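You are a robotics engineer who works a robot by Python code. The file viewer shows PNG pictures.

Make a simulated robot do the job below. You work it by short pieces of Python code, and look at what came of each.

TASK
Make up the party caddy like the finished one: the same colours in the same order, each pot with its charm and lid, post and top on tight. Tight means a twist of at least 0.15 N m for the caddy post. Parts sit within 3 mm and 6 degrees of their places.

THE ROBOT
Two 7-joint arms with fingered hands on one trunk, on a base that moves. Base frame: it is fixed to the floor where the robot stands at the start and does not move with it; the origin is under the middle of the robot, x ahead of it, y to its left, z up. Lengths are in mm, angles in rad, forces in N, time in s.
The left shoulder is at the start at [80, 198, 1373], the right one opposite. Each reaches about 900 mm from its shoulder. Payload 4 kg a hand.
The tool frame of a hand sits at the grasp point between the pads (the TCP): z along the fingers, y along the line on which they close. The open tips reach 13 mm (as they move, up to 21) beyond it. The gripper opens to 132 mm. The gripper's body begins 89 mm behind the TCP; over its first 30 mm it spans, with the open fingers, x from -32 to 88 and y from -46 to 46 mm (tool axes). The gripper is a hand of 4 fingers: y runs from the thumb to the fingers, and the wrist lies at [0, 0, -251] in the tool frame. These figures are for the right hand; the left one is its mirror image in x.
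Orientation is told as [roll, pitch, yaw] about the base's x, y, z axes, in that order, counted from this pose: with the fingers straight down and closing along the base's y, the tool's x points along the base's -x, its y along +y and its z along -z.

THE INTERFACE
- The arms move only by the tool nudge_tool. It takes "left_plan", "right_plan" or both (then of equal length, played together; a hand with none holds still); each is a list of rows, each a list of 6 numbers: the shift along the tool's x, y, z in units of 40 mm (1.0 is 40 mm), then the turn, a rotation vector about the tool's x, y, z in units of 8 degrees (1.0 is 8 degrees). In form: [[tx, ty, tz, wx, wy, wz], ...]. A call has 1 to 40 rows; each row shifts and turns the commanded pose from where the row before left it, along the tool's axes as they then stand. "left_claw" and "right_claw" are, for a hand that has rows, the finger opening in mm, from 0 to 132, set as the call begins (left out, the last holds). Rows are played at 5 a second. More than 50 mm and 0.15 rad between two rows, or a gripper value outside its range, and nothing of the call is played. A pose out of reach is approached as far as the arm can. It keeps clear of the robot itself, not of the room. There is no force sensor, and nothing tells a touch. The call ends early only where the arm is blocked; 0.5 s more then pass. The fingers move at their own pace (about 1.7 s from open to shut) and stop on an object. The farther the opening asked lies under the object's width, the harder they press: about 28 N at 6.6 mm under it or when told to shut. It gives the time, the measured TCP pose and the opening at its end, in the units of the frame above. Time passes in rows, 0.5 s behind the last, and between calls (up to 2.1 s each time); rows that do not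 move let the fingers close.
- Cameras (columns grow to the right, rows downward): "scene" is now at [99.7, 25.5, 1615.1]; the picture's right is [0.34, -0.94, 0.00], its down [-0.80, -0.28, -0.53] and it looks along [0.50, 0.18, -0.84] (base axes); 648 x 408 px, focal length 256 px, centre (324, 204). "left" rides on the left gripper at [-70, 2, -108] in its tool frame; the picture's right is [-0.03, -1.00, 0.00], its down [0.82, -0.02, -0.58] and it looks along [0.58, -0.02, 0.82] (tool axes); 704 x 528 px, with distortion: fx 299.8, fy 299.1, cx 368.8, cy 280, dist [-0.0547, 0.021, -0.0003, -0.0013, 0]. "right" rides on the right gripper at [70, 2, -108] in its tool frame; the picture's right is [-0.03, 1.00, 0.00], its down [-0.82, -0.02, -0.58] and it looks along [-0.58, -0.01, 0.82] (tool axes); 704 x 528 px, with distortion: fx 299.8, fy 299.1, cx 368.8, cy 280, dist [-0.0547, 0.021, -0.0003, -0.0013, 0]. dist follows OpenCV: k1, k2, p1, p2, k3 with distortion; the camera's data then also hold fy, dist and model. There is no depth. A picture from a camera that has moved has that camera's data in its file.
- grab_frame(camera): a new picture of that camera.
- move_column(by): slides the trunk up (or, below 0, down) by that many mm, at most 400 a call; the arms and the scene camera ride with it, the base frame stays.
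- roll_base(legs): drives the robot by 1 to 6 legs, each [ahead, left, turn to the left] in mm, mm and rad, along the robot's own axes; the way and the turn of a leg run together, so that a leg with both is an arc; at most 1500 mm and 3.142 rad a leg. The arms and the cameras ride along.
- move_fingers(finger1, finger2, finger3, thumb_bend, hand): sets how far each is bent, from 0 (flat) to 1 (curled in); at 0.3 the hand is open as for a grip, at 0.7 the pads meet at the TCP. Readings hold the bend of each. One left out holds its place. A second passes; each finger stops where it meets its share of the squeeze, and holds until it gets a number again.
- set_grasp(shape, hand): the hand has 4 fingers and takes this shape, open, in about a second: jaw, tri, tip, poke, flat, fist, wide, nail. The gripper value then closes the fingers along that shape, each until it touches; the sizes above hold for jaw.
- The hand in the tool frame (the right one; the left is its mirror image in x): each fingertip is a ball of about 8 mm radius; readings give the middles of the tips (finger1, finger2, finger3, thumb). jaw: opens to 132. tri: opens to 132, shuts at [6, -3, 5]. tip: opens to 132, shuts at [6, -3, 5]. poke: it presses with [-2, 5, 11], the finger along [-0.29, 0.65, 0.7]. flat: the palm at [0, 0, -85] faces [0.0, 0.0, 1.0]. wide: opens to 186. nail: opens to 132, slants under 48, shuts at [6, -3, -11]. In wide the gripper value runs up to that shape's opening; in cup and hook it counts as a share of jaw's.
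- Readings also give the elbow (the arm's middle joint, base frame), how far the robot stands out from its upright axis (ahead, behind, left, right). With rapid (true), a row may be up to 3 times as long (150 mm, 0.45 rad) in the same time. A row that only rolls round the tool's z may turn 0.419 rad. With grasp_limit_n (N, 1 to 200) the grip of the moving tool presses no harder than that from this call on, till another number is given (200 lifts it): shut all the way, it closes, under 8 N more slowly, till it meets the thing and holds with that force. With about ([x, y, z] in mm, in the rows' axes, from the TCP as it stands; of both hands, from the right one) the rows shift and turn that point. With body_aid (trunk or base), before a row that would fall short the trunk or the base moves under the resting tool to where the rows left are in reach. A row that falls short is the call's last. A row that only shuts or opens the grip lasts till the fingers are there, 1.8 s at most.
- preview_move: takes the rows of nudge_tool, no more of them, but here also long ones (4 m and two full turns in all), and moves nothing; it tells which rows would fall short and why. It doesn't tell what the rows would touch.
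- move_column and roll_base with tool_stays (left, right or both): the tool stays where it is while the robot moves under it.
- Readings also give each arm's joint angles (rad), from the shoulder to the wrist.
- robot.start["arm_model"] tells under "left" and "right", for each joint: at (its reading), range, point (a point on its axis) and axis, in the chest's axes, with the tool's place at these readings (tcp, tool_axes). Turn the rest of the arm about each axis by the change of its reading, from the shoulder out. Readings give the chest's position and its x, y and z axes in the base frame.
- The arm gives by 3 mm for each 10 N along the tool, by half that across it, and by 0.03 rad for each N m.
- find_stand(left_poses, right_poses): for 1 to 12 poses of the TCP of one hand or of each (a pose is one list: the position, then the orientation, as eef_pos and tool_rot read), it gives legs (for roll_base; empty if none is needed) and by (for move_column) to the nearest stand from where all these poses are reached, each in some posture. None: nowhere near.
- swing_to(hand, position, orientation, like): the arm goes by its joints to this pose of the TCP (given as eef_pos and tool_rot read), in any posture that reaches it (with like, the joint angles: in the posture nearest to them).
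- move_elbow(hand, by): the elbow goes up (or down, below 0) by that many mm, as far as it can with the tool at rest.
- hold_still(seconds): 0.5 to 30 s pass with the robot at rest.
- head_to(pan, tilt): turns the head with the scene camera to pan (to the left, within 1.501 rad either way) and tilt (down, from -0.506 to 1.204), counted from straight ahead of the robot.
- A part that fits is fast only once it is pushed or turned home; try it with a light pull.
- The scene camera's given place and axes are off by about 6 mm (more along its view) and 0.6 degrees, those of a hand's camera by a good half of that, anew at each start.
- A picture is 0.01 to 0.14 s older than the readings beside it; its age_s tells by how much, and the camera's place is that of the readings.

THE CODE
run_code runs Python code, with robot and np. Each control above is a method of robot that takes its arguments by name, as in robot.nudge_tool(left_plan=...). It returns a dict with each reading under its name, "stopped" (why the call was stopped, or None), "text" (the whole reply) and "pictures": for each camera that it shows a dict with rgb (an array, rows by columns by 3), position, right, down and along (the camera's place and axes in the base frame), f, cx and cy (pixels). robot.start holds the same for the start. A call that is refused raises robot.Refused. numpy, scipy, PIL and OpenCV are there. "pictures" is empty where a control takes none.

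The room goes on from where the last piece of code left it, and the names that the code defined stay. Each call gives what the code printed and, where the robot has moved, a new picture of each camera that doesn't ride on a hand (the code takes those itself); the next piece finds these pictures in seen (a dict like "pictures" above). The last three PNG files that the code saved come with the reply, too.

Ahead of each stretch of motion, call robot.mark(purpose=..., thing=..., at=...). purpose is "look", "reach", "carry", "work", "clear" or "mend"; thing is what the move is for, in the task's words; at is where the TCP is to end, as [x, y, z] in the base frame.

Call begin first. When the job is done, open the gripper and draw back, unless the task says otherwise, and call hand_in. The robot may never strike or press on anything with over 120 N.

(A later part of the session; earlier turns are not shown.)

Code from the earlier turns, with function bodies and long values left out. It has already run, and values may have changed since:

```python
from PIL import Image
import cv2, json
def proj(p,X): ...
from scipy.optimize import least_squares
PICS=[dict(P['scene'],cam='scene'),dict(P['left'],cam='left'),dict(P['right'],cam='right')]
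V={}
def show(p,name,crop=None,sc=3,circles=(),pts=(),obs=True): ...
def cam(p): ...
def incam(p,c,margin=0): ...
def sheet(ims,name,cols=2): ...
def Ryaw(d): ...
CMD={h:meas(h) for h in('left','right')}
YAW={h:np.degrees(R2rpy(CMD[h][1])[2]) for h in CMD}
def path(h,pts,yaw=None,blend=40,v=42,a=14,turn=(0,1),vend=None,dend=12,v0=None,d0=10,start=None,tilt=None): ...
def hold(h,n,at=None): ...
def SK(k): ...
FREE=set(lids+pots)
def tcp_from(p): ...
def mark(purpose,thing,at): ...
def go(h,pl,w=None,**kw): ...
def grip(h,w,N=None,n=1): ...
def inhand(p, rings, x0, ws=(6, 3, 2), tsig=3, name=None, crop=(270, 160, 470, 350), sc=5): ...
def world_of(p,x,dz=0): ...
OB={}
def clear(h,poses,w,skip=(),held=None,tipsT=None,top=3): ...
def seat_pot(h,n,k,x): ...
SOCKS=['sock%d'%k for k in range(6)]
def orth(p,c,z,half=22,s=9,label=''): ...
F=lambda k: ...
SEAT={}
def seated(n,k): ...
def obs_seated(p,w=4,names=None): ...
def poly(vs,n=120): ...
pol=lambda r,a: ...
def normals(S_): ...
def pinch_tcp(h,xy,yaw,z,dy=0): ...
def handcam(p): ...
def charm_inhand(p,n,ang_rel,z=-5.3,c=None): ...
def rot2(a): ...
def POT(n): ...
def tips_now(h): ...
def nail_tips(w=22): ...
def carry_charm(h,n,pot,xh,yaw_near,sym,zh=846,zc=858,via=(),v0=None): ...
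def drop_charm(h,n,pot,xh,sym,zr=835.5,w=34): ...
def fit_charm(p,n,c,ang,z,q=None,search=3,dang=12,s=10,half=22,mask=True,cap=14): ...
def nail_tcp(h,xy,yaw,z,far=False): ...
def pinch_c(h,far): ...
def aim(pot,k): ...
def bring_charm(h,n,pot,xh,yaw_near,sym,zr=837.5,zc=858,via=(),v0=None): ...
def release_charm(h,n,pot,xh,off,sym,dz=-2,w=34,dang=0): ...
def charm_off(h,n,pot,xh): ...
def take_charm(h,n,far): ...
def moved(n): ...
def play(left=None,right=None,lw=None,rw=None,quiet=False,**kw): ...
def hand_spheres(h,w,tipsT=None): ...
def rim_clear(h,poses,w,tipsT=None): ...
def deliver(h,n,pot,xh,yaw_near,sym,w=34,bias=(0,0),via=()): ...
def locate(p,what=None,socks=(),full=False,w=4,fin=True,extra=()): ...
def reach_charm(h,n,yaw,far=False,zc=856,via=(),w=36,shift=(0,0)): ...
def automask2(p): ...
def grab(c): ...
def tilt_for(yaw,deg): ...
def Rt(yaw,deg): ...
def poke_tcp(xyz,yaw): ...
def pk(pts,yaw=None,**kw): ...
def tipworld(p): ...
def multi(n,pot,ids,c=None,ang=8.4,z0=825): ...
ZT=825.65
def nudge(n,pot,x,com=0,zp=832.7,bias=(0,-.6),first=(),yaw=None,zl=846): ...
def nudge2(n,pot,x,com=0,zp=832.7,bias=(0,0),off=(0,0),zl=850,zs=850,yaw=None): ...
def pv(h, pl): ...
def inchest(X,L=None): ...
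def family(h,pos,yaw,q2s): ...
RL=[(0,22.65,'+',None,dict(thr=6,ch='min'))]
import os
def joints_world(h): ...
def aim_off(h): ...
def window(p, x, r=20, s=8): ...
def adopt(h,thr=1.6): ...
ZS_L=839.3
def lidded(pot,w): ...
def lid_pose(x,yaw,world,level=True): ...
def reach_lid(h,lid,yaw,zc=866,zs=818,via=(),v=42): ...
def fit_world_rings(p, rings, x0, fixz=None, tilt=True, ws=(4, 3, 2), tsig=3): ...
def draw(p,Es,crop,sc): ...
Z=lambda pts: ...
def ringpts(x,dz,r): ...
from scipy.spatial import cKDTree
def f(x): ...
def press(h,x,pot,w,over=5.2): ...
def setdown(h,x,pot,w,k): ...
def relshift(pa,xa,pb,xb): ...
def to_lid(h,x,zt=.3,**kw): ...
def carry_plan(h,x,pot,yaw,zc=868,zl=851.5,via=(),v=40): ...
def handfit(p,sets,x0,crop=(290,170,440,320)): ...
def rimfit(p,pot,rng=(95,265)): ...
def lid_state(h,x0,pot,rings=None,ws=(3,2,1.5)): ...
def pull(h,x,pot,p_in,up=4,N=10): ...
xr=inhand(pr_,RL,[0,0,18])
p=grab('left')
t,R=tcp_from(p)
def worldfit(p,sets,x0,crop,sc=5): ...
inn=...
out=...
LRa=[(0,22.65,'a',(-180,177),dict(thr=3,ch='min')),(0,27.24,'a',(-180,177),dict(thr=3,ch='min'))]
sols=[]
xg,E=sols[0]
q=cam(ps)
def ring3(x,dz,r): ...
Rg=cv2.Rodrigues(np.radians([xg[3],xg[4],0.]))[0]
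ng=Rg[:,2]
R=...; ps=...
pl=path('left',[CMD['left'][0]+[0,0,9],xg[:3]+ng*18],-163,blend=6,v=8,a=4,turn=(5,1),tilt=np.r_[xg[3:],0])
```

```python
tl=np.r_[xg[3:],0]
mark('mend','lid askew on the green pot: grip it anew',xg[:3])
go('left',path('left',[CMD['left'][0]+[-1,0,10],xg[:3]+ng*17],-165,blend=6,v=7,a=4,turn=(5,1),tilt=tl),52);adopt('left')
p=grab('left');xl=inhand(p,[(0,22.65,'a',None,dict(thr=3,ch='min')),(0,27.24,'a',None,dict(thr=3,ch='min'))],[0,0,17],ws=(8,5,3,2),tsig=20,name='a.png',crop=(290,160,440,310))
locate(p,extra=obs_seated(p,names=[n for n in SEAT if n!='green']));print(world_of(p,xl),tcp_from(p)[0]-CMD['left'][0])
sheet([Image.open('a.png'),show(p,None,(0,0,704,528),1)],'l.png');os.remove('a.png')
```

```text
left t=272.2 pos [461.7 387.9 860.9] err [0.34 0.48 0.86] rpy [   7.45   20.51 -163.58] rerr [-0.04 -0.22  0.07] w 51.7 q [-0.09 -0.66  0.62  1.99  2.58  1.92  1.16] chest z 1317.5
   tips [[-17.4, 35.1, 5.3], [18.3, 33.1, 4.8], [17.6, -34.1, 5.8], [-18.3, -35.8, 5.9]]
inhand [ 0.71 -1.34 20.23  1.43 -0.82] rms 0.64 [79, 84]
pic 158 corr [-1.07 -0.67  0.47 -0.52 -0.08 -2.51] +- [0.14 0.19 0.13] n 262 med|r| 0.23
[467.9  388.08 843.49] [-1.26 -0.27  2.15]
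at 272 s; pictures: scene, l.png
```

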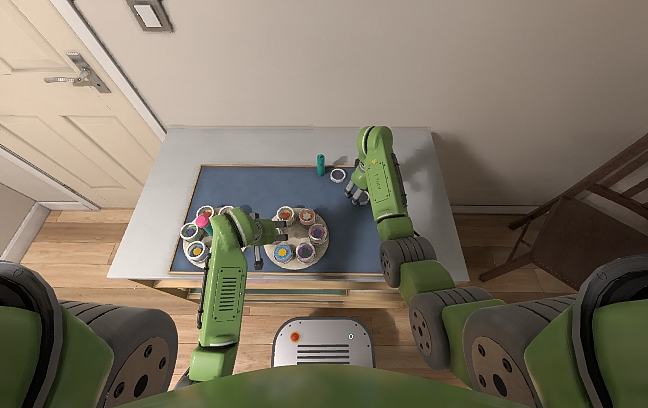

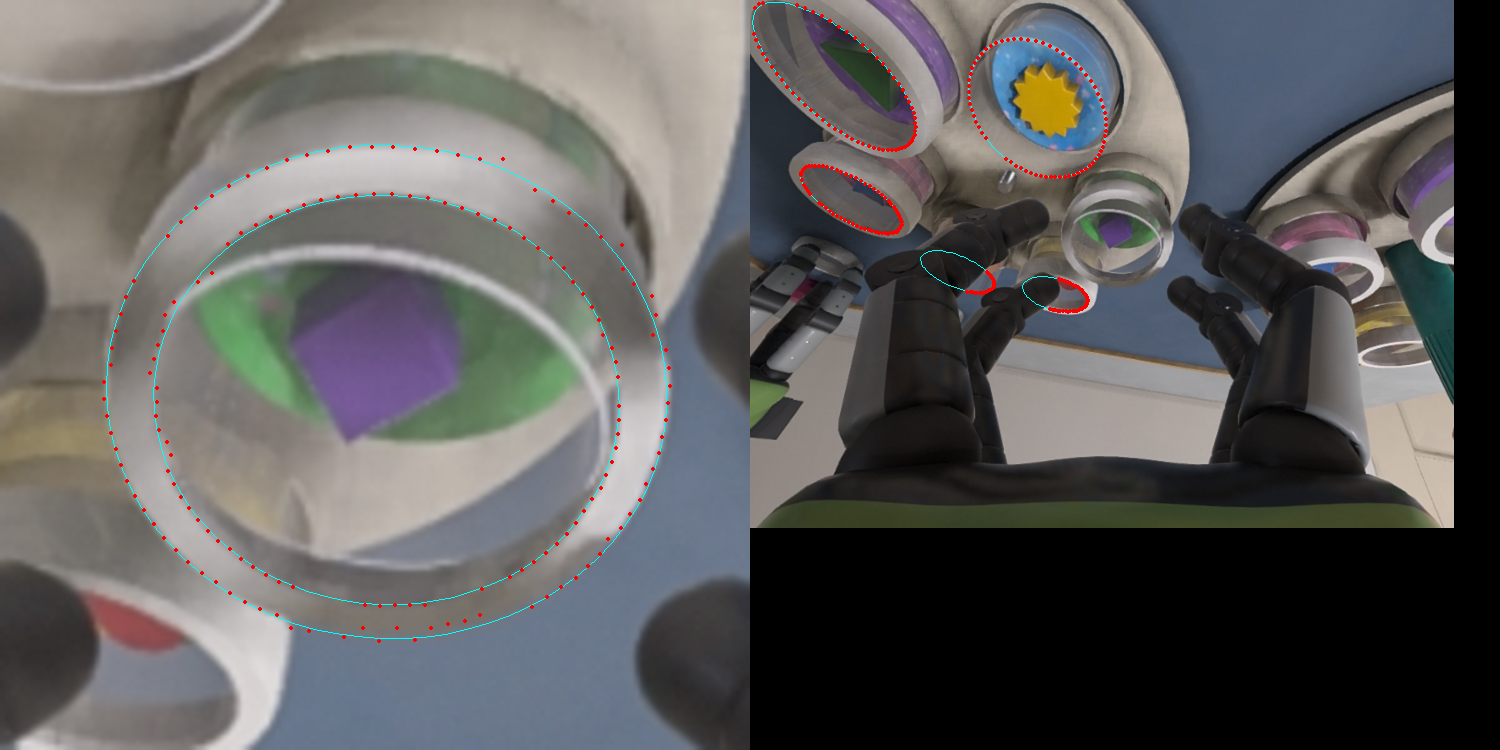

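```python
t,R=CMD['left']
go('left',path('left',[t+R@[xl[0],xl[1],4],t+R@[xl[0],xl[1],xl[2]]],blend=3,v=7,a=4,vend=3,dend=4,tilt=tl),quiet=True);adopt('left')
RLc=[(0,22.65,'a',None,dict(thr=3,ch='min')),(0,27.24,'a',-100,dict(thr=3,ch='min'))]
p=grab('left');xl=inhand(p,RLc,[0,0,1],ws=(6,4,2),tsig=20,name='a.png',crop=(290,170,440,320));Ia=Image.open('a.png').copy()
if abs(xl[0])<2.5 and abs(xl[1])<2.5 and xl[2]<2.2:
    grip('left',30,20)
    p,xl,w=lid_state('left',xl-[0,0,1.2,0,0],'green',rings=RLc,ws=(4,3,2))
    sheet([Ia,p['fit']],'l.png')
```

```text
inhand [-0.09  0.28 -1.36  2.13 -0.97] rms 0.46 [74, 63]
left t=274.4 pos [469.2 388.  841.6] err [ 0.11 -0.38  0.28] rpy [   7.51   20.4  -163.58] rerr [-0.12 -0.12  0.05] w 40.5 q [-0.09 -0.62  0.58  1.94  2.61  1.84  1.19] chest z 1317.5
   tips [[-17.0, 26.5, 4.0], [17.7, 26.4, 4.3], [18.0, -26.0, 4.3], [-19.2, -27.5, 3.2]]
inhand [-0.21  0.42 -2.97  1.6  -0.24] rms 0.52 [77, 55]
pic 160 corr [ 0.27 -1.17 -1.08 -1.71  0.38 -2.79] +- [0.11 0.17 0.11] n 224 med|r| 0.27
LID [467.03 387.93 845.16] off [-10.95  -1.26] tilt [20.57 -0.15] tcp seen-cmd [-0.87 -0.07  1.11] w 40.5
at 274 s; pictures: scene, l.png
```

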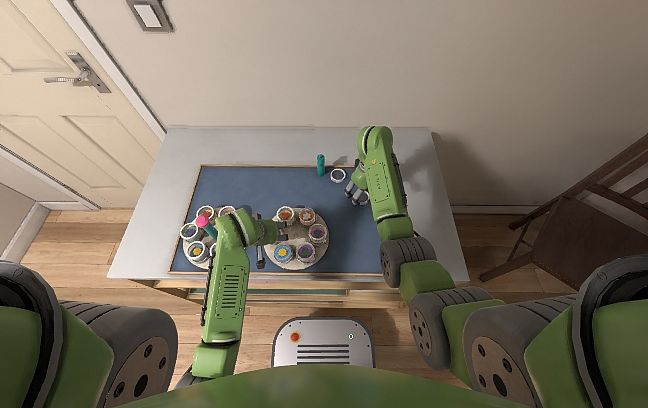

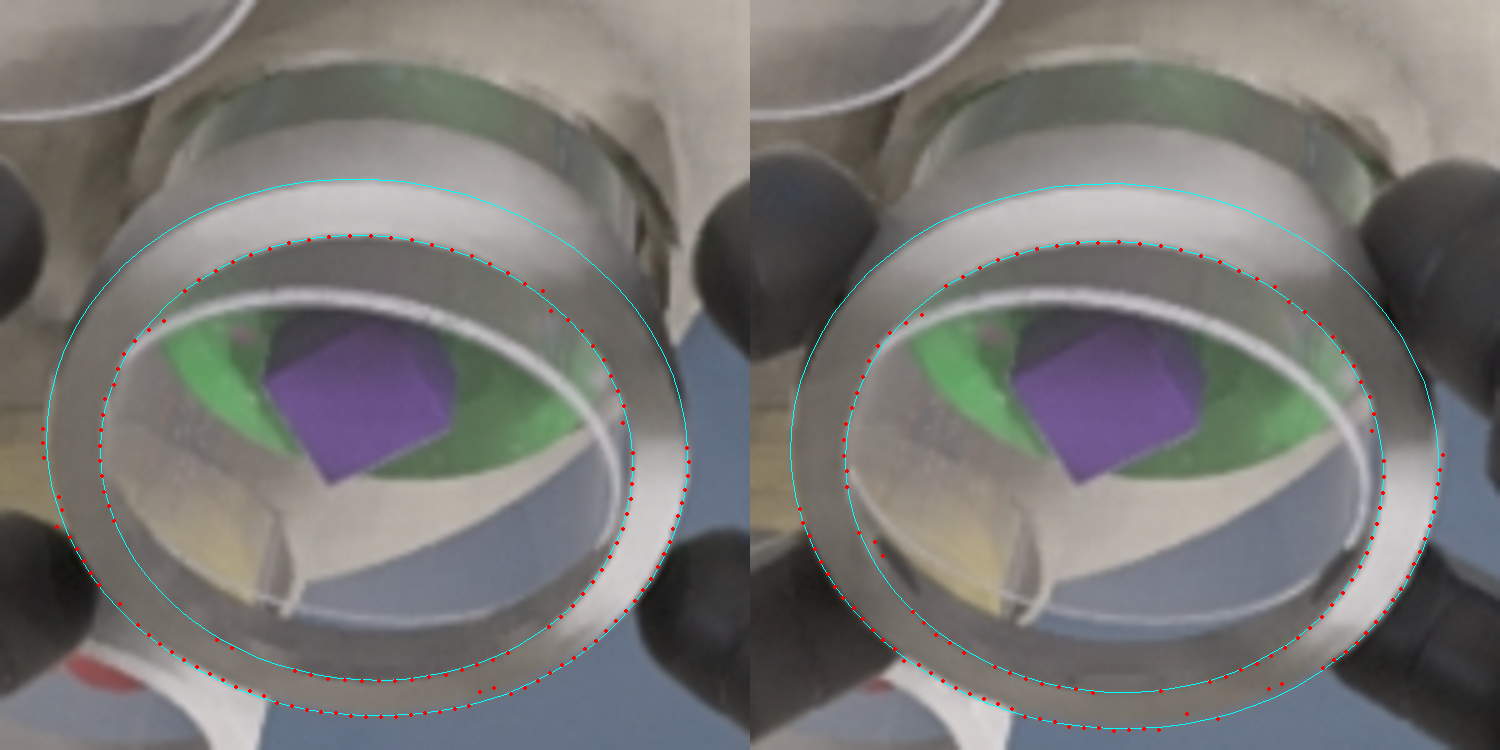

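```python
xl=np.array([-.2,.4,-3,1.2,-.2]);off=tcp_from(p)[0]-CMD['left'][0]
tg,tl2=lid_pose(xl,-171.6,[*POT('green'),851.5])
t0=CMD['left'][0]
pl=path('left',[t0+[-1.5,0,10],tg+[-3,0,5],tg],-171.6,blend=4,v=4.5,a=3,turn=(3,-6),tilt=tl2)
th=np.linspace(0,2*np.pi,73);Rl_=cv2.Rodrigues(np.radians([xl[3],xl[4],0.]))[0]
for p_,R_,_ in pl:
    B=(np.stack([26.3*np.cos(th),26.3*np.sin(th),np.full(73,11.66)],1)@Rl_.T+xl[:3])@R_.T+p_
    r_=np.hypot(*(B[:,:2]-POT('green')).T);dd=np.hypot(r_-24.7,np.maximum(B[:,2]-835.8,0));print((p_+R_@xl[:3]).round(1),round(dd.min()-1.5,1),B[:,2].min().round(1))
print(clear('left',pl,40,skip=list(SOCKS)))
mark('mend','lid for the green pot: level and centre it',tg)
go('left',pl);adopt('left')
p,xl,w=lid_state('left',xl,'green',rings=RLc)
xp,E1=rimfit(p,'green');print(world_of(p,xl,11.66),POT('green'))
sheet([p['fit'],draw(p,E1,(290,170,440,320),5)],'l.png')
```

```text
[467.5 388.  846.9] -0.4 826.7
[467.2 388.  850.9] 2.3 832.8
[469.  388.3 854.5] 5.6 839.5
[473.  388.9 855.7] 6.8 843.6
[476.4 389.2 853.9] 5.0 842.3
[478.  389.2 851.5] 2.8 839.8
[('green', -0.9), ('blue', 4.4), ('yellow', 8.6)]
left t=276.1 pos [478.1 388.4 849.3] err [-0.04 -1.15  0.81] rpy [   0.92    0.23 -171.37] rerr [0.28 0.01 0.23] w 40.2 q [-0.12 -0.43  0.87  1.49  2.19  2.49  0.71] chest z 1317.5
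   tips [[-17.0, 26.5, 4.0], [17.6, 24.8, 5.1], [18.0, -26.0, 4.3], [-19.5, -27.4, 3.8]]
inhand [-0.74  0.02 -2.62  1.41  0.15] rms 0.46 [75, 66]
pic 161 corr [ 0.17  0.13 -1.09 -0.1  -1.47 -2.54] +- [0.12 0.18 0.09] n 282 med|r| 0.21
LID [475.56 388.97 852.31] off [-2.43 -0.22] tilt [0.16 0.3 ] tcp seen-cmd [-1.85 -0.5   1.2 ] w 40.2
rings [478.83 388.21 835.8    0.     0.  ] rms 0.42 [45]
[475.59 389.04 840.65] [477.99 389.19]
at 276 s; pictures: scene, l.png
```

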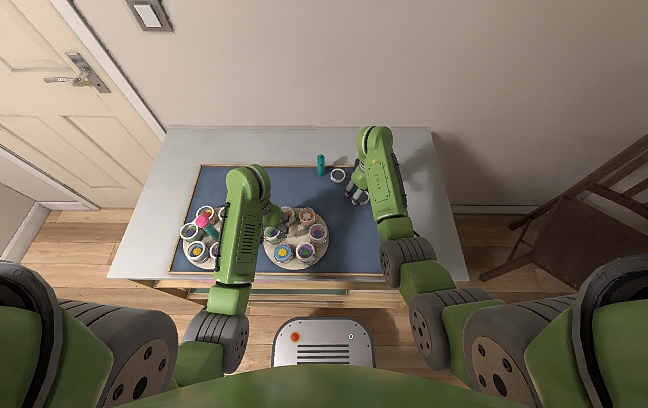

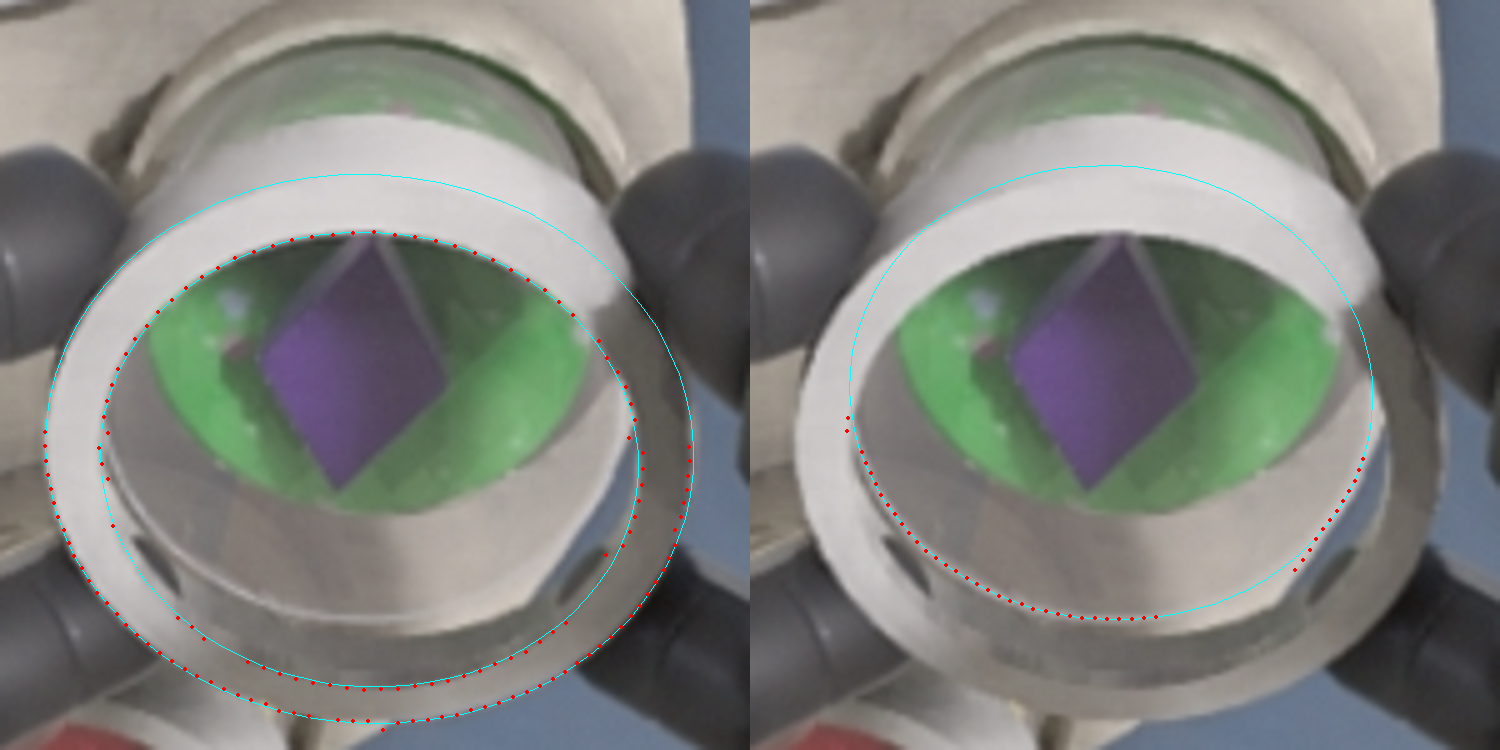

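```python
t0=CMD['left'][0];d=np.array([2.7,-.4])
pl=path('left',[t0+[*d,-1.5],t0+[*d,843.8-w[2]]],blend=1.5,v=2.5,a=2,tilt=tl2)
go('left',pl);adopt('left')
p,xl,w=lid_state('left',xl,'green',rings=RLc)
sheet([p['fit'],show(p,None,(290,170,440,320),5,obs=False)],'l.png')
```

```text
left t=277.4 pos [480.9 389.  839.9] err [ 0.06 -0.15 -0.08] rpy [   0.92    0.23 -171.37] rerr [0.28 0.01 0.23] w 40.2 q [-0.12 -0.41  0.83  1.49  2.21  2.45  0.74] chest z 1317.5
   tips [[-17.0, 26.5, 4.0], [17.6, 24.8, 5.1], [18.0, -26.0, 4.3], [-19.3, -26.8, 4.1]]
inhand [-0.29  0.21 -2.33  1.26  0.5 ] rms 0.44 [77, 62]
pic 162 corr [-0.58  0.16 -0.66 -1.48 -1.45 -3.59] +- [0.1  0.16 0.09] n 251 med|r| 0.24
LID [479.4  388.7  843.95] off [ 1.41 -0.49] tilt [0.56 0.24] tcp seen-cmd [-1.19 -0.24  1.63] w 40.2
at 277 s; pictures: scene, l.png
```

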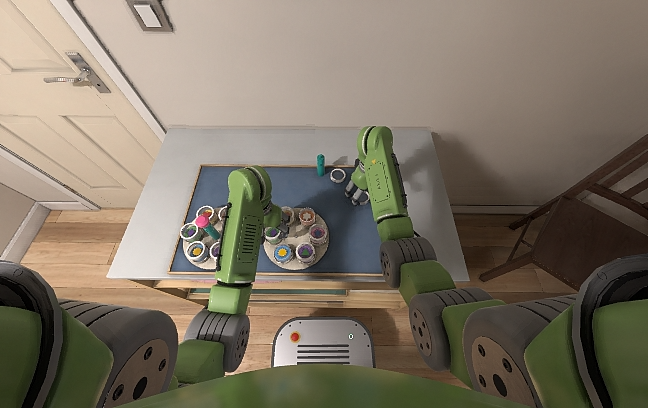

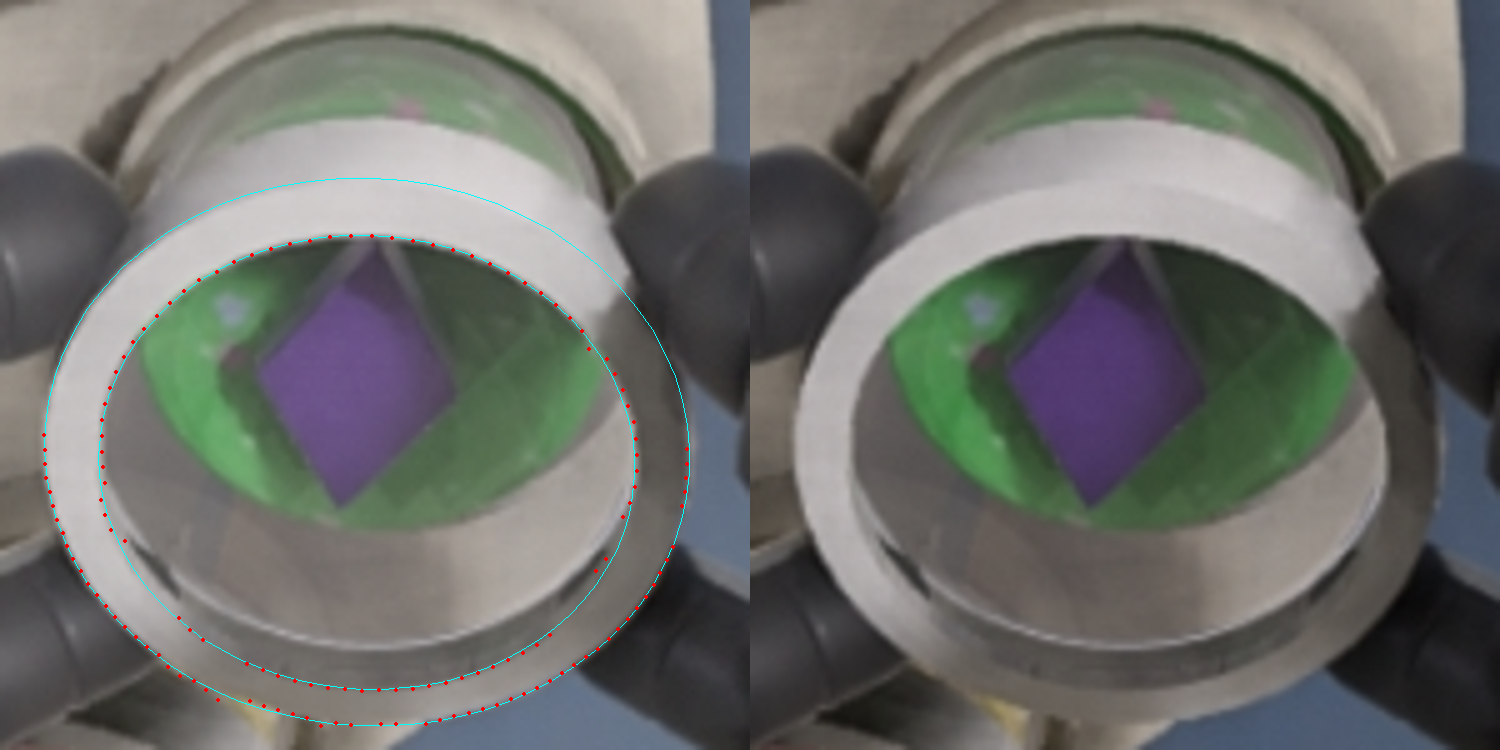

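```python
def press(h,x,pot,w,k,over=5.5,rings=None):
    mark('work','lid of the %s pot: press it home'%pot,[*POT(pot),840])
    d=np.clip(SK(k)[:2]-w[:2],-1.2,1.2)*.6
    go(h,path(h,[CMD[h][0]+[*d,ZS_L-w[2]-over]],v=3,a=3),quiet=True);adopt(h)
    return lid_state(h,x*[1,1,1,.3,.3]-[0,0,.6,0,0],pot,rings=rings)
p_in,x_in,w=press('left',xl,'green',w,1,over=6,rings=RLc)
p,xl,w=pull('left',x_in,'green',p_in)
```

```text
inhand [-0.51 -0.03 -3.31  0.49  0.08] rms 0.44 [70, 62]
pic 163 corr [-0.79 -0.77 -0.47  0.72  0.51 -2.7 ] +- [0.11 0.15 0.08] n 228 med|r| 0.25
LID [479.36 388.65 838.36] off [ 1.37 -0.54] tilt [0.41 0.33] tcp seen-cmd [-0.38 -0.6   5.72] w 40.3
left t=280.0 pos [479.5 389.5 839.9] err [-0.77  0.21  0.34] rpy [  -0.11    0.11 -171.6 ] rerr [ 0.13 -0.1  -0.  ] w 40.4 q [-0.13 -0.41  0.83  1.49  2.19  2.45  0.74] chest z 1317.6
   tips [[-17.4, 27.6, 5.3], [17.8, 27.4, 5.0], [18.2, -27.2, 5.3], [-19.0, -26.6, 5.2]]
inhand [-0.02  0.54 -1.96  1.76 -0.16] rms 0.42 [83, 64]
pic 164 corr [ 0.86 -0.56 -0.94 -0.6   0.38 -2.98] +- [0.1  0.16 0.08] n 243 med|r| 0.23
LID [479.47 388.87 841.94] off [ 1.48 -0.32] tilt [-0.29  1.7 ] tcp seen-cmd [-0.86  0.12  0.42] w 40.4
charm shift under the lid (tool x,y) mm -0.125 0.0 score 1.00
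at 280 s; pictures: scene, l.png
```

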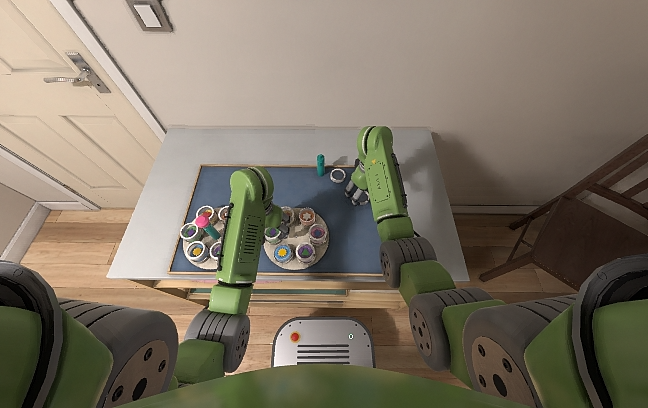

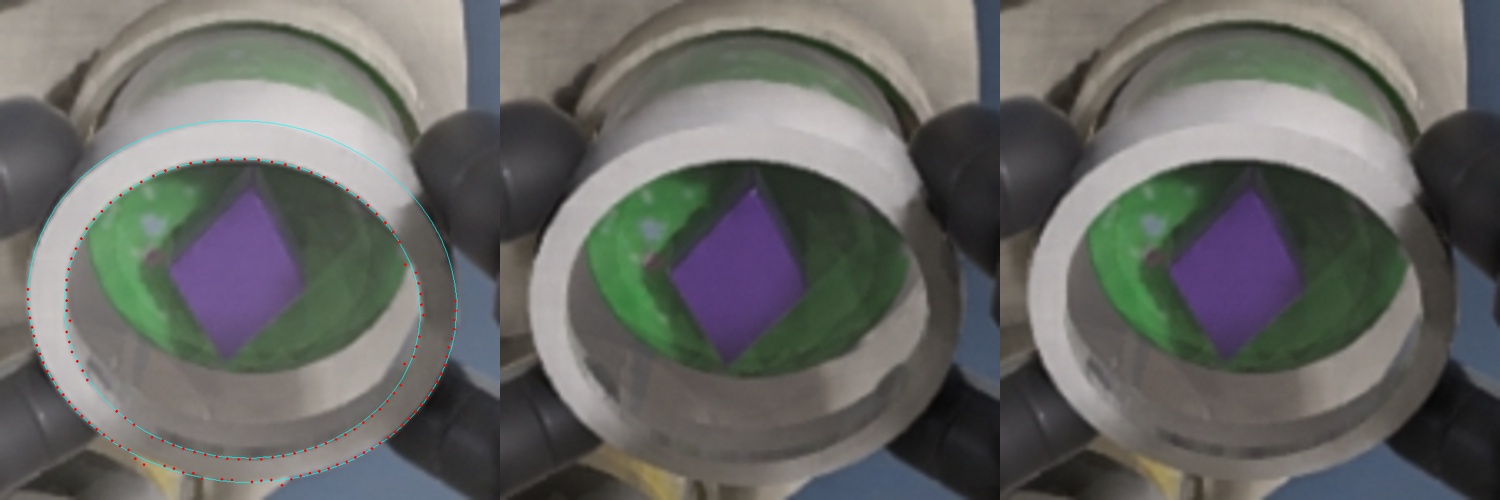

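```python
mark('work','green pot: set it back',[*POT('green'),836])
d=np.clip(SK(1)[:2]-w[:2],-1.4,1.4)*.75
plL=path('left',[CMD['left'][0]+[*d,838.8-w[2]-1.8]],v=3,a=3)
play(left=plL,right=to_lid('right',xr,zt=.6),quiet=True);adopt('left');adopt('right')
pr_=grab('right');xr=inhand(pr_,RL,[0,0,2.8]);print(pr_['st']['right_fingertips'])
mark('reach','lid for the blue pot',CMD['right'][0])
play(left=hold('left',1),right=hold('right',1),lw=53,rw=30,grasp_limit_n=8)
p,xl,w=lid_state('left',[0,0,-3.5,0,0],'green',rings=RLc);relshift(p_in,x_in,p,xl)
xs,Is=fit_charm(p,'diam',w[:2],6,ZT,search=4,dang=8);print(xs[:2]-w[:2],xs[2]-8.4)
pr_=grab('right');xr=inhand(pr_,RL,[0,0,2.5],name='a.png',crop=(290,170,440,320))
sheet([p['fit'].resize((500,500)),Is,Image.open('a.png').resize((500,500))],'l.png',3);os.remove('a.png')
```

```text
inhand [-0.04  1.41  3.02  0.18 -0.43] rms 0.28 [90]
[[18.0, 35.6, 4.7], [-18.2, 33.9, 5.7], [-18.0, -34.8, 5.1], [19.2, -34.7, 6.0]]
left t=282.4 pos [479.1 389.8 833.5] err [-0.4   0.48 -1.12] rpy [  -0.11    0.06 -171.72] rerr [ 0.12 -0.04 -0.12] w 54.3 q [-0.13 -0.4   0.81  1.49  2.21  2.43  0.76] chest z 1318.1
   tips [[-18.2, 34.6, 5.3], [18.0, 33.8, 4.7], [18.3, -33.7, 4.8], [-19.1, -34.9, 4.5]]
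right t=282.4 pos [670.2 125.8 802.8] err [-0.49  1.84  3.06] rpy [ 0.17  0.   44.58] rerr [ 0.12  0.12 -0.42] w 40.2 q [-0.12  0.29  0.33  1.11  2.4   2.15  0.33] chest z 1318.1
   tips [[18.1, 28.1, 5.2], [-18.1, 28.5, 5.1], [-18.6, -27.5, 4.1], [19.1, -26.3, 5.7]]
inhand [-0.24 -0.12 -3.8   0.19 -0.11] rms 0.41 [82, 61]
pic 166 corr [-0.17 -2.01 -0.49  0.02 -0.3  -3.38] +- [0.11 0.16 0.08] n 237 med|r| 0.28
LID [478.17 389.76 838.94] off [0.18 0.57] tilt [-0.03  0.19] tcp seen-cmd [-1.08  0.36  0.53] w 54.3
charm shift under the lid (tool x,y) mm 0.0 0.0 score 1.00
charm diam p 166 [479.78 388.75   0.69] q 0.77
[ 1.62 -1.02] -7.708068248644358
inhand [-0.07  1.05  2.22  0.02  0.02] rms 0.39 [82]
at 282 s; pictures: scene, l.png
```

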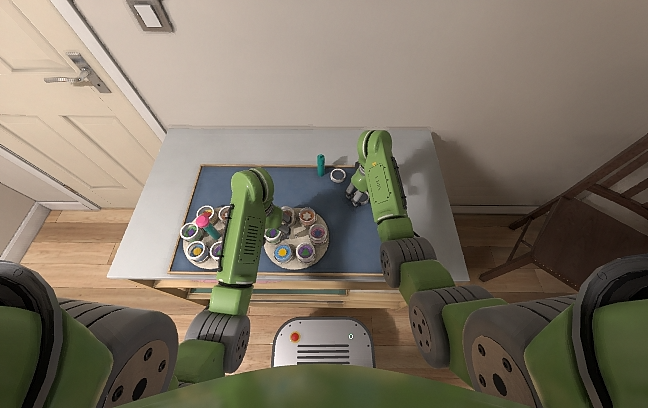

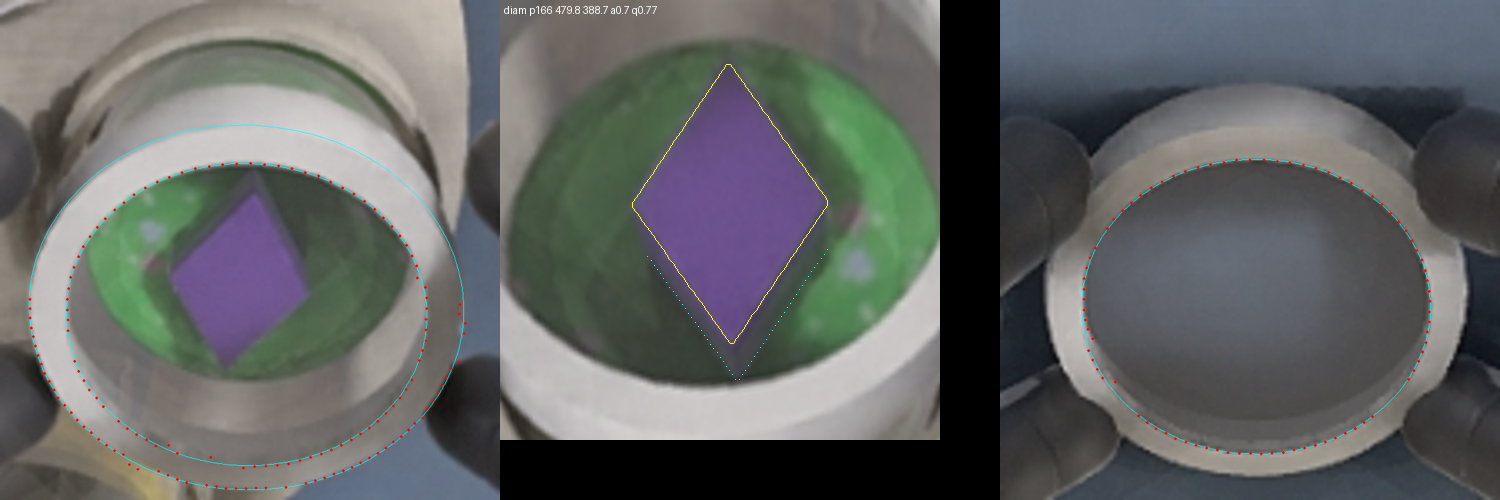

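```python
for i,z in((109,ZT),(131,ZT),(154,ZT),(161,ZT),(163,ZT),(166,ZT)):
    x_,I=fit_charm(PICS[i],'diam',POT('green')+[1.5,0],4,z,search=3,dang=8);print('     ',x_[:2]-SK(1)[:2],x_[2]-8.4)
# the model's diamond
fs=[o for o in OB if o.startswith('fin') and o[3:].isdigit()]
ims=[]
for q_ in PICS:
    if q_['cam']=='scene' or 'p%d'%q_['id'] not in V: continue
    c=np.r_[OB['fin1'][:2],ZT];v=q_['position']-c
    if incam(q_,np.r_[c,15],10) and np.hypot(*v[:2])/v[2]<.85 and np.linalg.norm(v)<330:
        x_,I=fit_charm(q_,'diam',c[:2],8,ZT,search=3,dang=8);ims.append(I)
if ims: sheet(ims[:6],'l.png',3)
```

```text
charm diam p 109 [479.54 389.27   3.99] q 0.70
      [1.1  0.35] -4.4129226683138985
charm diam p 131 [479.56 389.25   5.86] q 0.77
      [1.12 0.33] -2.5358608402957117
charm diam p 154 [480.07 387.25   2.12] q 0.64
      [ 1.63 -1.67] -6.27994961182114
charm diam p 161 [480.22 387.31   2.2 ] q 0.71
      [ 1.78 -1.61] -6.202942117588409
charm diam p 163 [480.72 387.68   1.8 ] q 0.73
      [ 2.28 -1.24] -6.597593313961465
charm diam p 166 [479.76 388.75   0.62] q 0.77
      [ 1.32 -0.18] -7.77547159248509
charm diam p 4 [440.91 641.13   9.03] q 0.79
charm diam p 7 [441.28 641.45   8.27] q 0.69
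at 282 s; pictures: l.png
```

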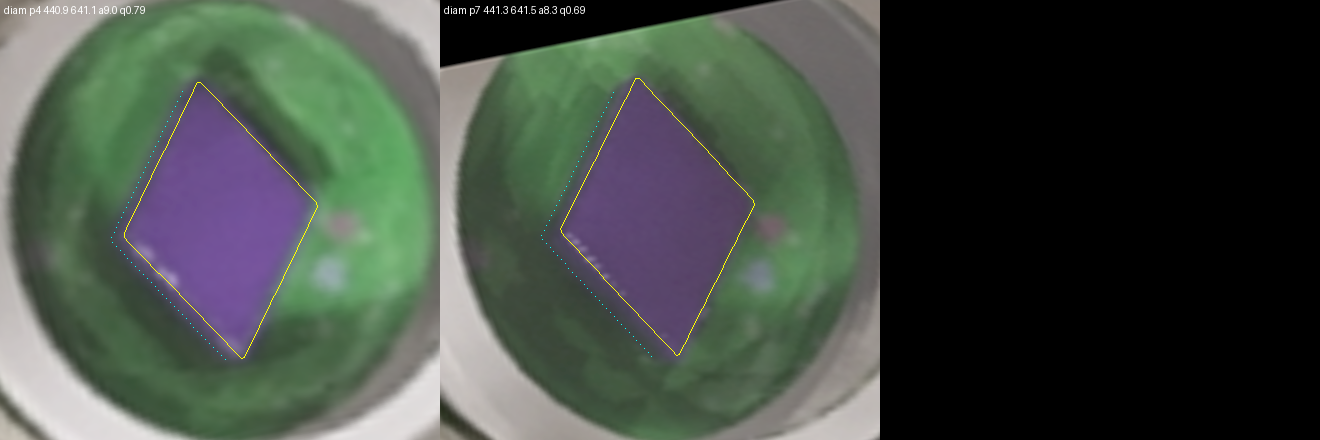

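```python
ims=[orth(PICS[131],POT('green'),817.65,24,10,'before'),orth(PICS[166],w[:2],817.65,24,10,'now'),orth(PICS[4],OB['fin1'][:2],817.65,24,10,'model')]
sheet(ims,'l.png',3)
```

```text
at 282 s; pictures: l.png
```

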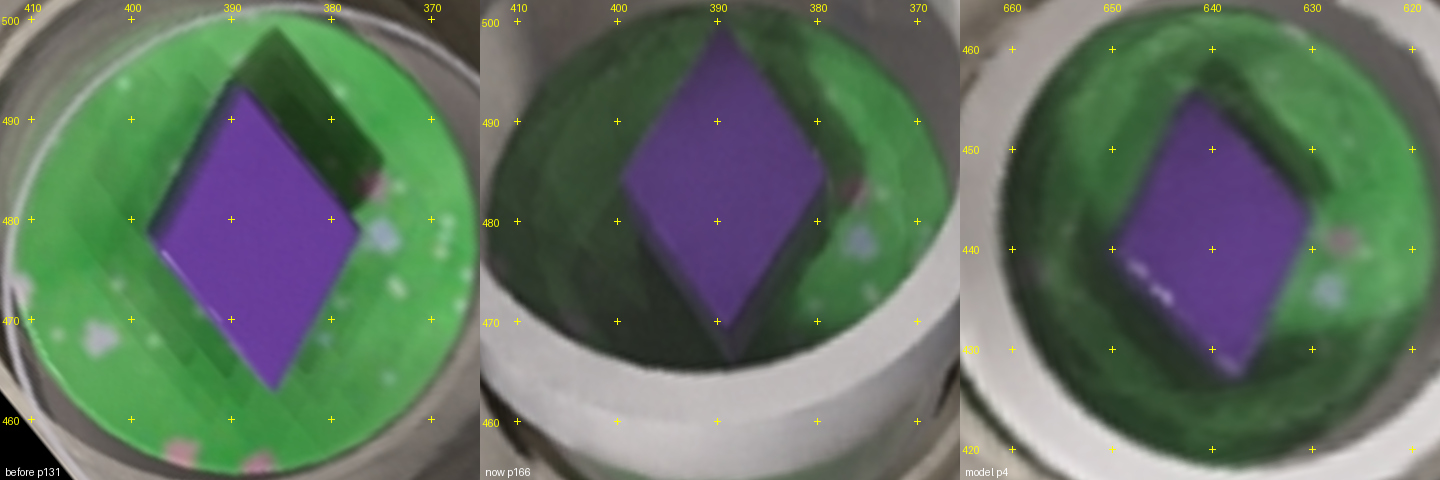

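```python
mark('mend','green pot: turn it so that the diamond points as in the model',CMD['left'][0])
grip('left',30,10)
go('left',path('left',[CMD['left'][0]+[.2,-.4,-.3]],YAW['left']+7.5,v=12),quiet=True)
grip('left',53)
p,xl,w=lid_state('left',[0,0,-3.5,0,0],'green',rings=RLc)
xs,Is=fit_charm(p,'diam',w[:2],8,ZT,search=4,dang=8);print(xs[:2]-w[:2],xs[2]-8.4,w[:2]-SK(1)[:2])
sheet([p['fit'].resize((500,500)),Is],'l.png',2)
```

```text
left t=283.3 pos [479.2 389.8 833.4] err [-0.3   0.48 -1.22] rpy [  -0.11    0.06 -171.72] rerr [ 0.12 -0.04 -0.12] w 42.2 q [-0.13 -0.4   0.81  1.49  2.21  2.43  0.76] chest z 1318.1
   tips [[-18.1, 26.6, 4.3], [18.3, 26.7, 5.1], [18.1, -26.3, 5.8], [-19.3, -27.5, 4.5]]
left t=286.4 pos [480.1 389.6 834.9] err [0.4  0.68 0.58] rpy [   0.     -0.11 -164.38] rerr [-0.03  0.11 -0.28] w 53.3 q [-0.13 -0.39  0.79  1.5   2.2   2.44  0.87] chest z 1318.1
   tips [[-17.5, 34.0, 5.4], [18.1, 34.4, 4.7], [18.3, -34.1, 5.1], [-17.6, -33.0, 5.0]]
inhand [-0.29 -0.21 -3.17  0.08  0.12] rms 0.37 [80, 65]
pic 168 corr [-1.08 -1.35 -0.3  -0.52  0.02 -2.74] +- [0.12 0.16 0.08] n 207 med|r| 0.28
LID [478.71 389.44 838.85] off [0.73 0.25] tilt [ 0.02 -0.09] tcp seen-cmd [-0.66  0.38  1.37] w 53.3
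charm diam p 168 [480.62 388.53   6.82] q 0.73
[ 1.9  -0.91] -1.57874112952317 [0.27 0.52]
at 286 s; pictures: scene, l.png
```

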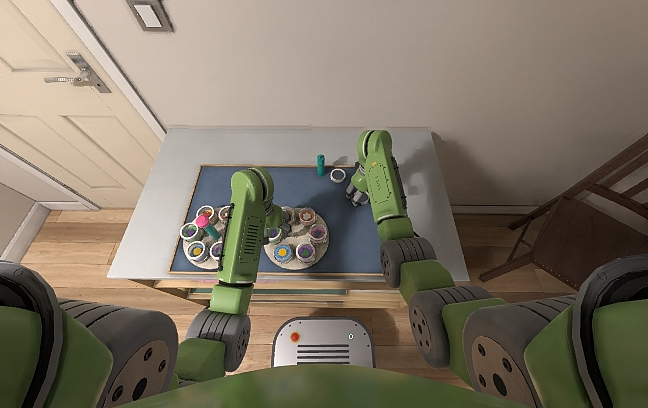

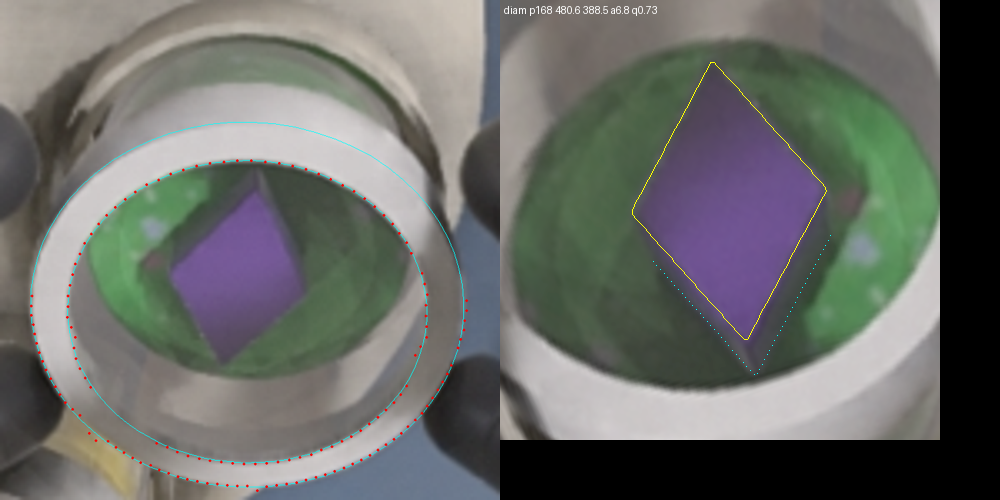

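```python
lidded('green',w);FREE.discard('lidC');OB.pop('lidC')
plL=path('left',[[*CMD['left'][0][:2],875],[650,530,880]],-84,blend=[(14,40)],turn=(25,1),v0=10,d0=10)
plR=hold('right',1)+carry_plan('right',xr,'blue',68.4,zl=852.5)
print(len(plL),len(plR),clear('left',plL,53,skip=SOCKS),clear('right',plR,40,held=(27.3,14),skip=SOCKS))
mark('carry','lid for the blue pot',plR[-1][0])
play(left=plL,right=plR);adopt('left');adopt('right')
p,xr,w=lid_state('right',xr,'blue',rings=RLc,ws=(4,3,2,1.5))
xp,E1=rimfit(p,'blue');print(world_of(p,xr,11.66),POT('blue'))
sheet([show(p,None,(0,0,704,528),1),p['fit'],draw(p,E1,(290,170,440,320),4)],'l.png')
```

```text
14 16 [('yellow', -0.5), ('green', 2.4), ('blue', 15.8)] [('blue', 4.7), ('purple', 10.0), ('green', 11.8)]
left t=290.8 pos [652.1 529.5 881.2] err [ 2.1 -0.5  1.2] rpy [ -0.11   0.   -83.94] rerr [-0.01  0.11  0.06] w 53.6 q [0.12 0.49 0.31 1.07 2.24 2.38 2.06] chest z 1316.7
   tips [[-17.5, 34.0, 5.4], [18.1, 34.4, 4.7], [18.3, -34.1, 5.1], [-18.3, -34.4, 5.1]]
right t=290.8 pos [423.3 345.6 853.8] err [-0.47  1.03 -0.92] rpy [-0.06 -0.29 68.53] rerr [ 0.25 -0.16  0.13] w 40.6 q [-0.86 -0.03  0.61  1.37  2.14  2.52  0.4 ] chest z 1316.7
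   tips [[18.1, 28.1, 5.2], [-18.1, 28.5, 5.1], [-18.0, -26.0, 4.4], [18.9, -25.9, 3.9]]
inhand [-0.13  0.89  2.52  0.18  1.21] rms 0.41 [83, 55]
pic 169 corr [0.52 0.9  0.35 2.76 4.28 1.69] +- [0.13 0.18 0.11] n 284 med|r| 0.27
LID [423.8  345.16 852.53] off [0.98 0.14] tilt [-0.37 -1.  ] tcp seen-cmd [0.81 0.14 0.33] w 40.6
rings [423.27 345.7  835.8    0.     0.  ] rms 0.37 [52]
[423.72 344.96 840.87] [422.82 345.02]
at 291 s; pictures: scene, l.png
```

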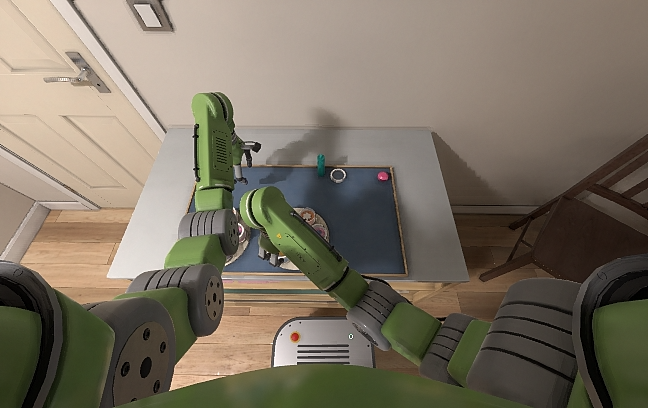

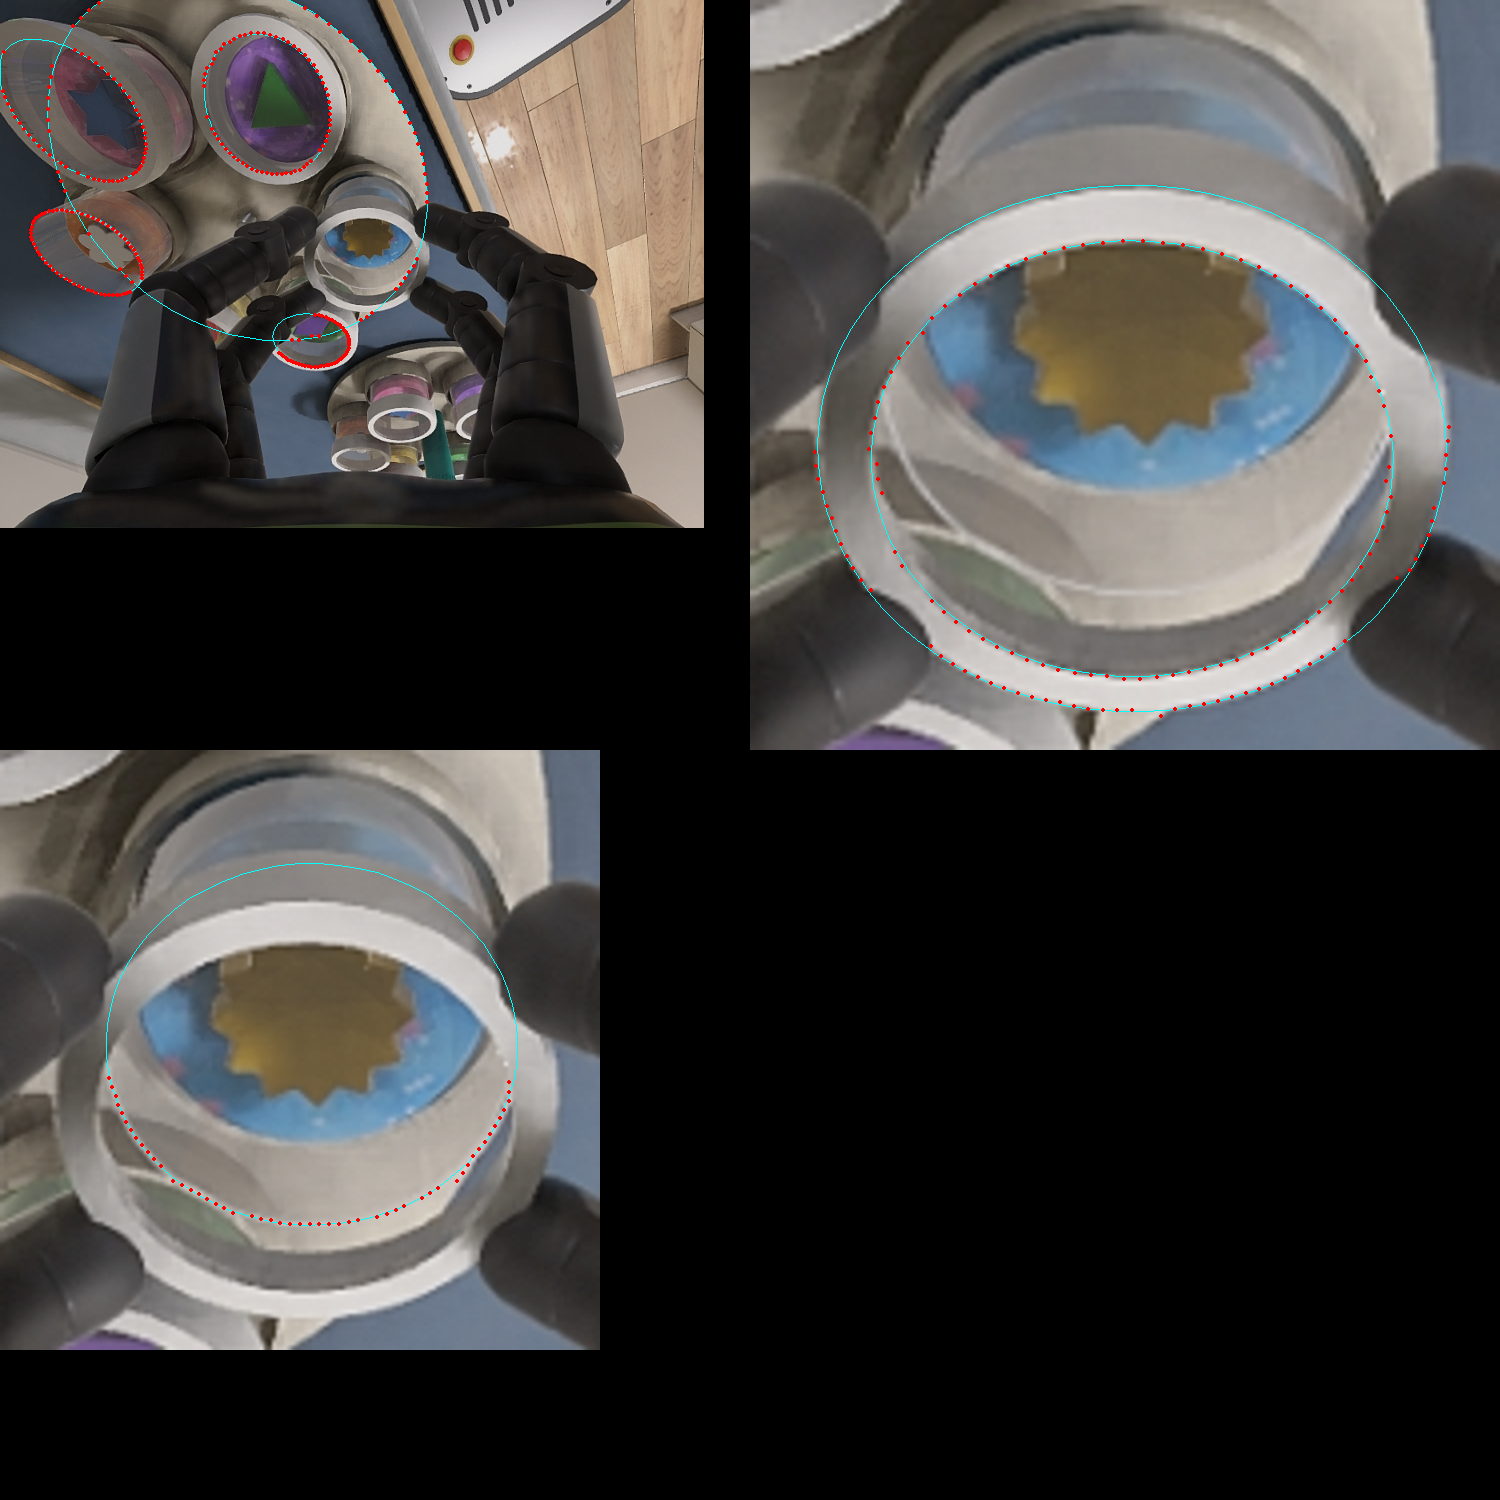

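```python
def enter(h,x,pot,w,d,rings=RLc):
    t0=CMD[h][0]
    go(h,path(h,[t0+[*d,-2],t0+[*d,843.8-w[2]]],blend=1.5,v=3,a=2.5),quiet=True);adopt(h)
    return lid_state(h,x,pot,rings=rings)
p,xr,w=enter('right',xr,'blue',w,[-.65,.4])
sheet([p['fit'],show(p,None,(290,170,440,320),5,obs=False)],'l.png')
```

```text
inhand [-0.16  0.64  2.73 -0.65  0.85] rms 0.43 [86, 57]
pic 170 corr [ 1.9   0.41 -0.75  3.45  2.83  2.43] +- [0.12 0.17 0.1 ] n 289 med|r| 0.26
LID [423.6  345.63 844.29] off [0.78 0.61] tilt [-1.02 -0.39] tcp seen-cmd [1.02 0.27 1.02] w 39.0
at 292 s; pictures: scene, l.png
```

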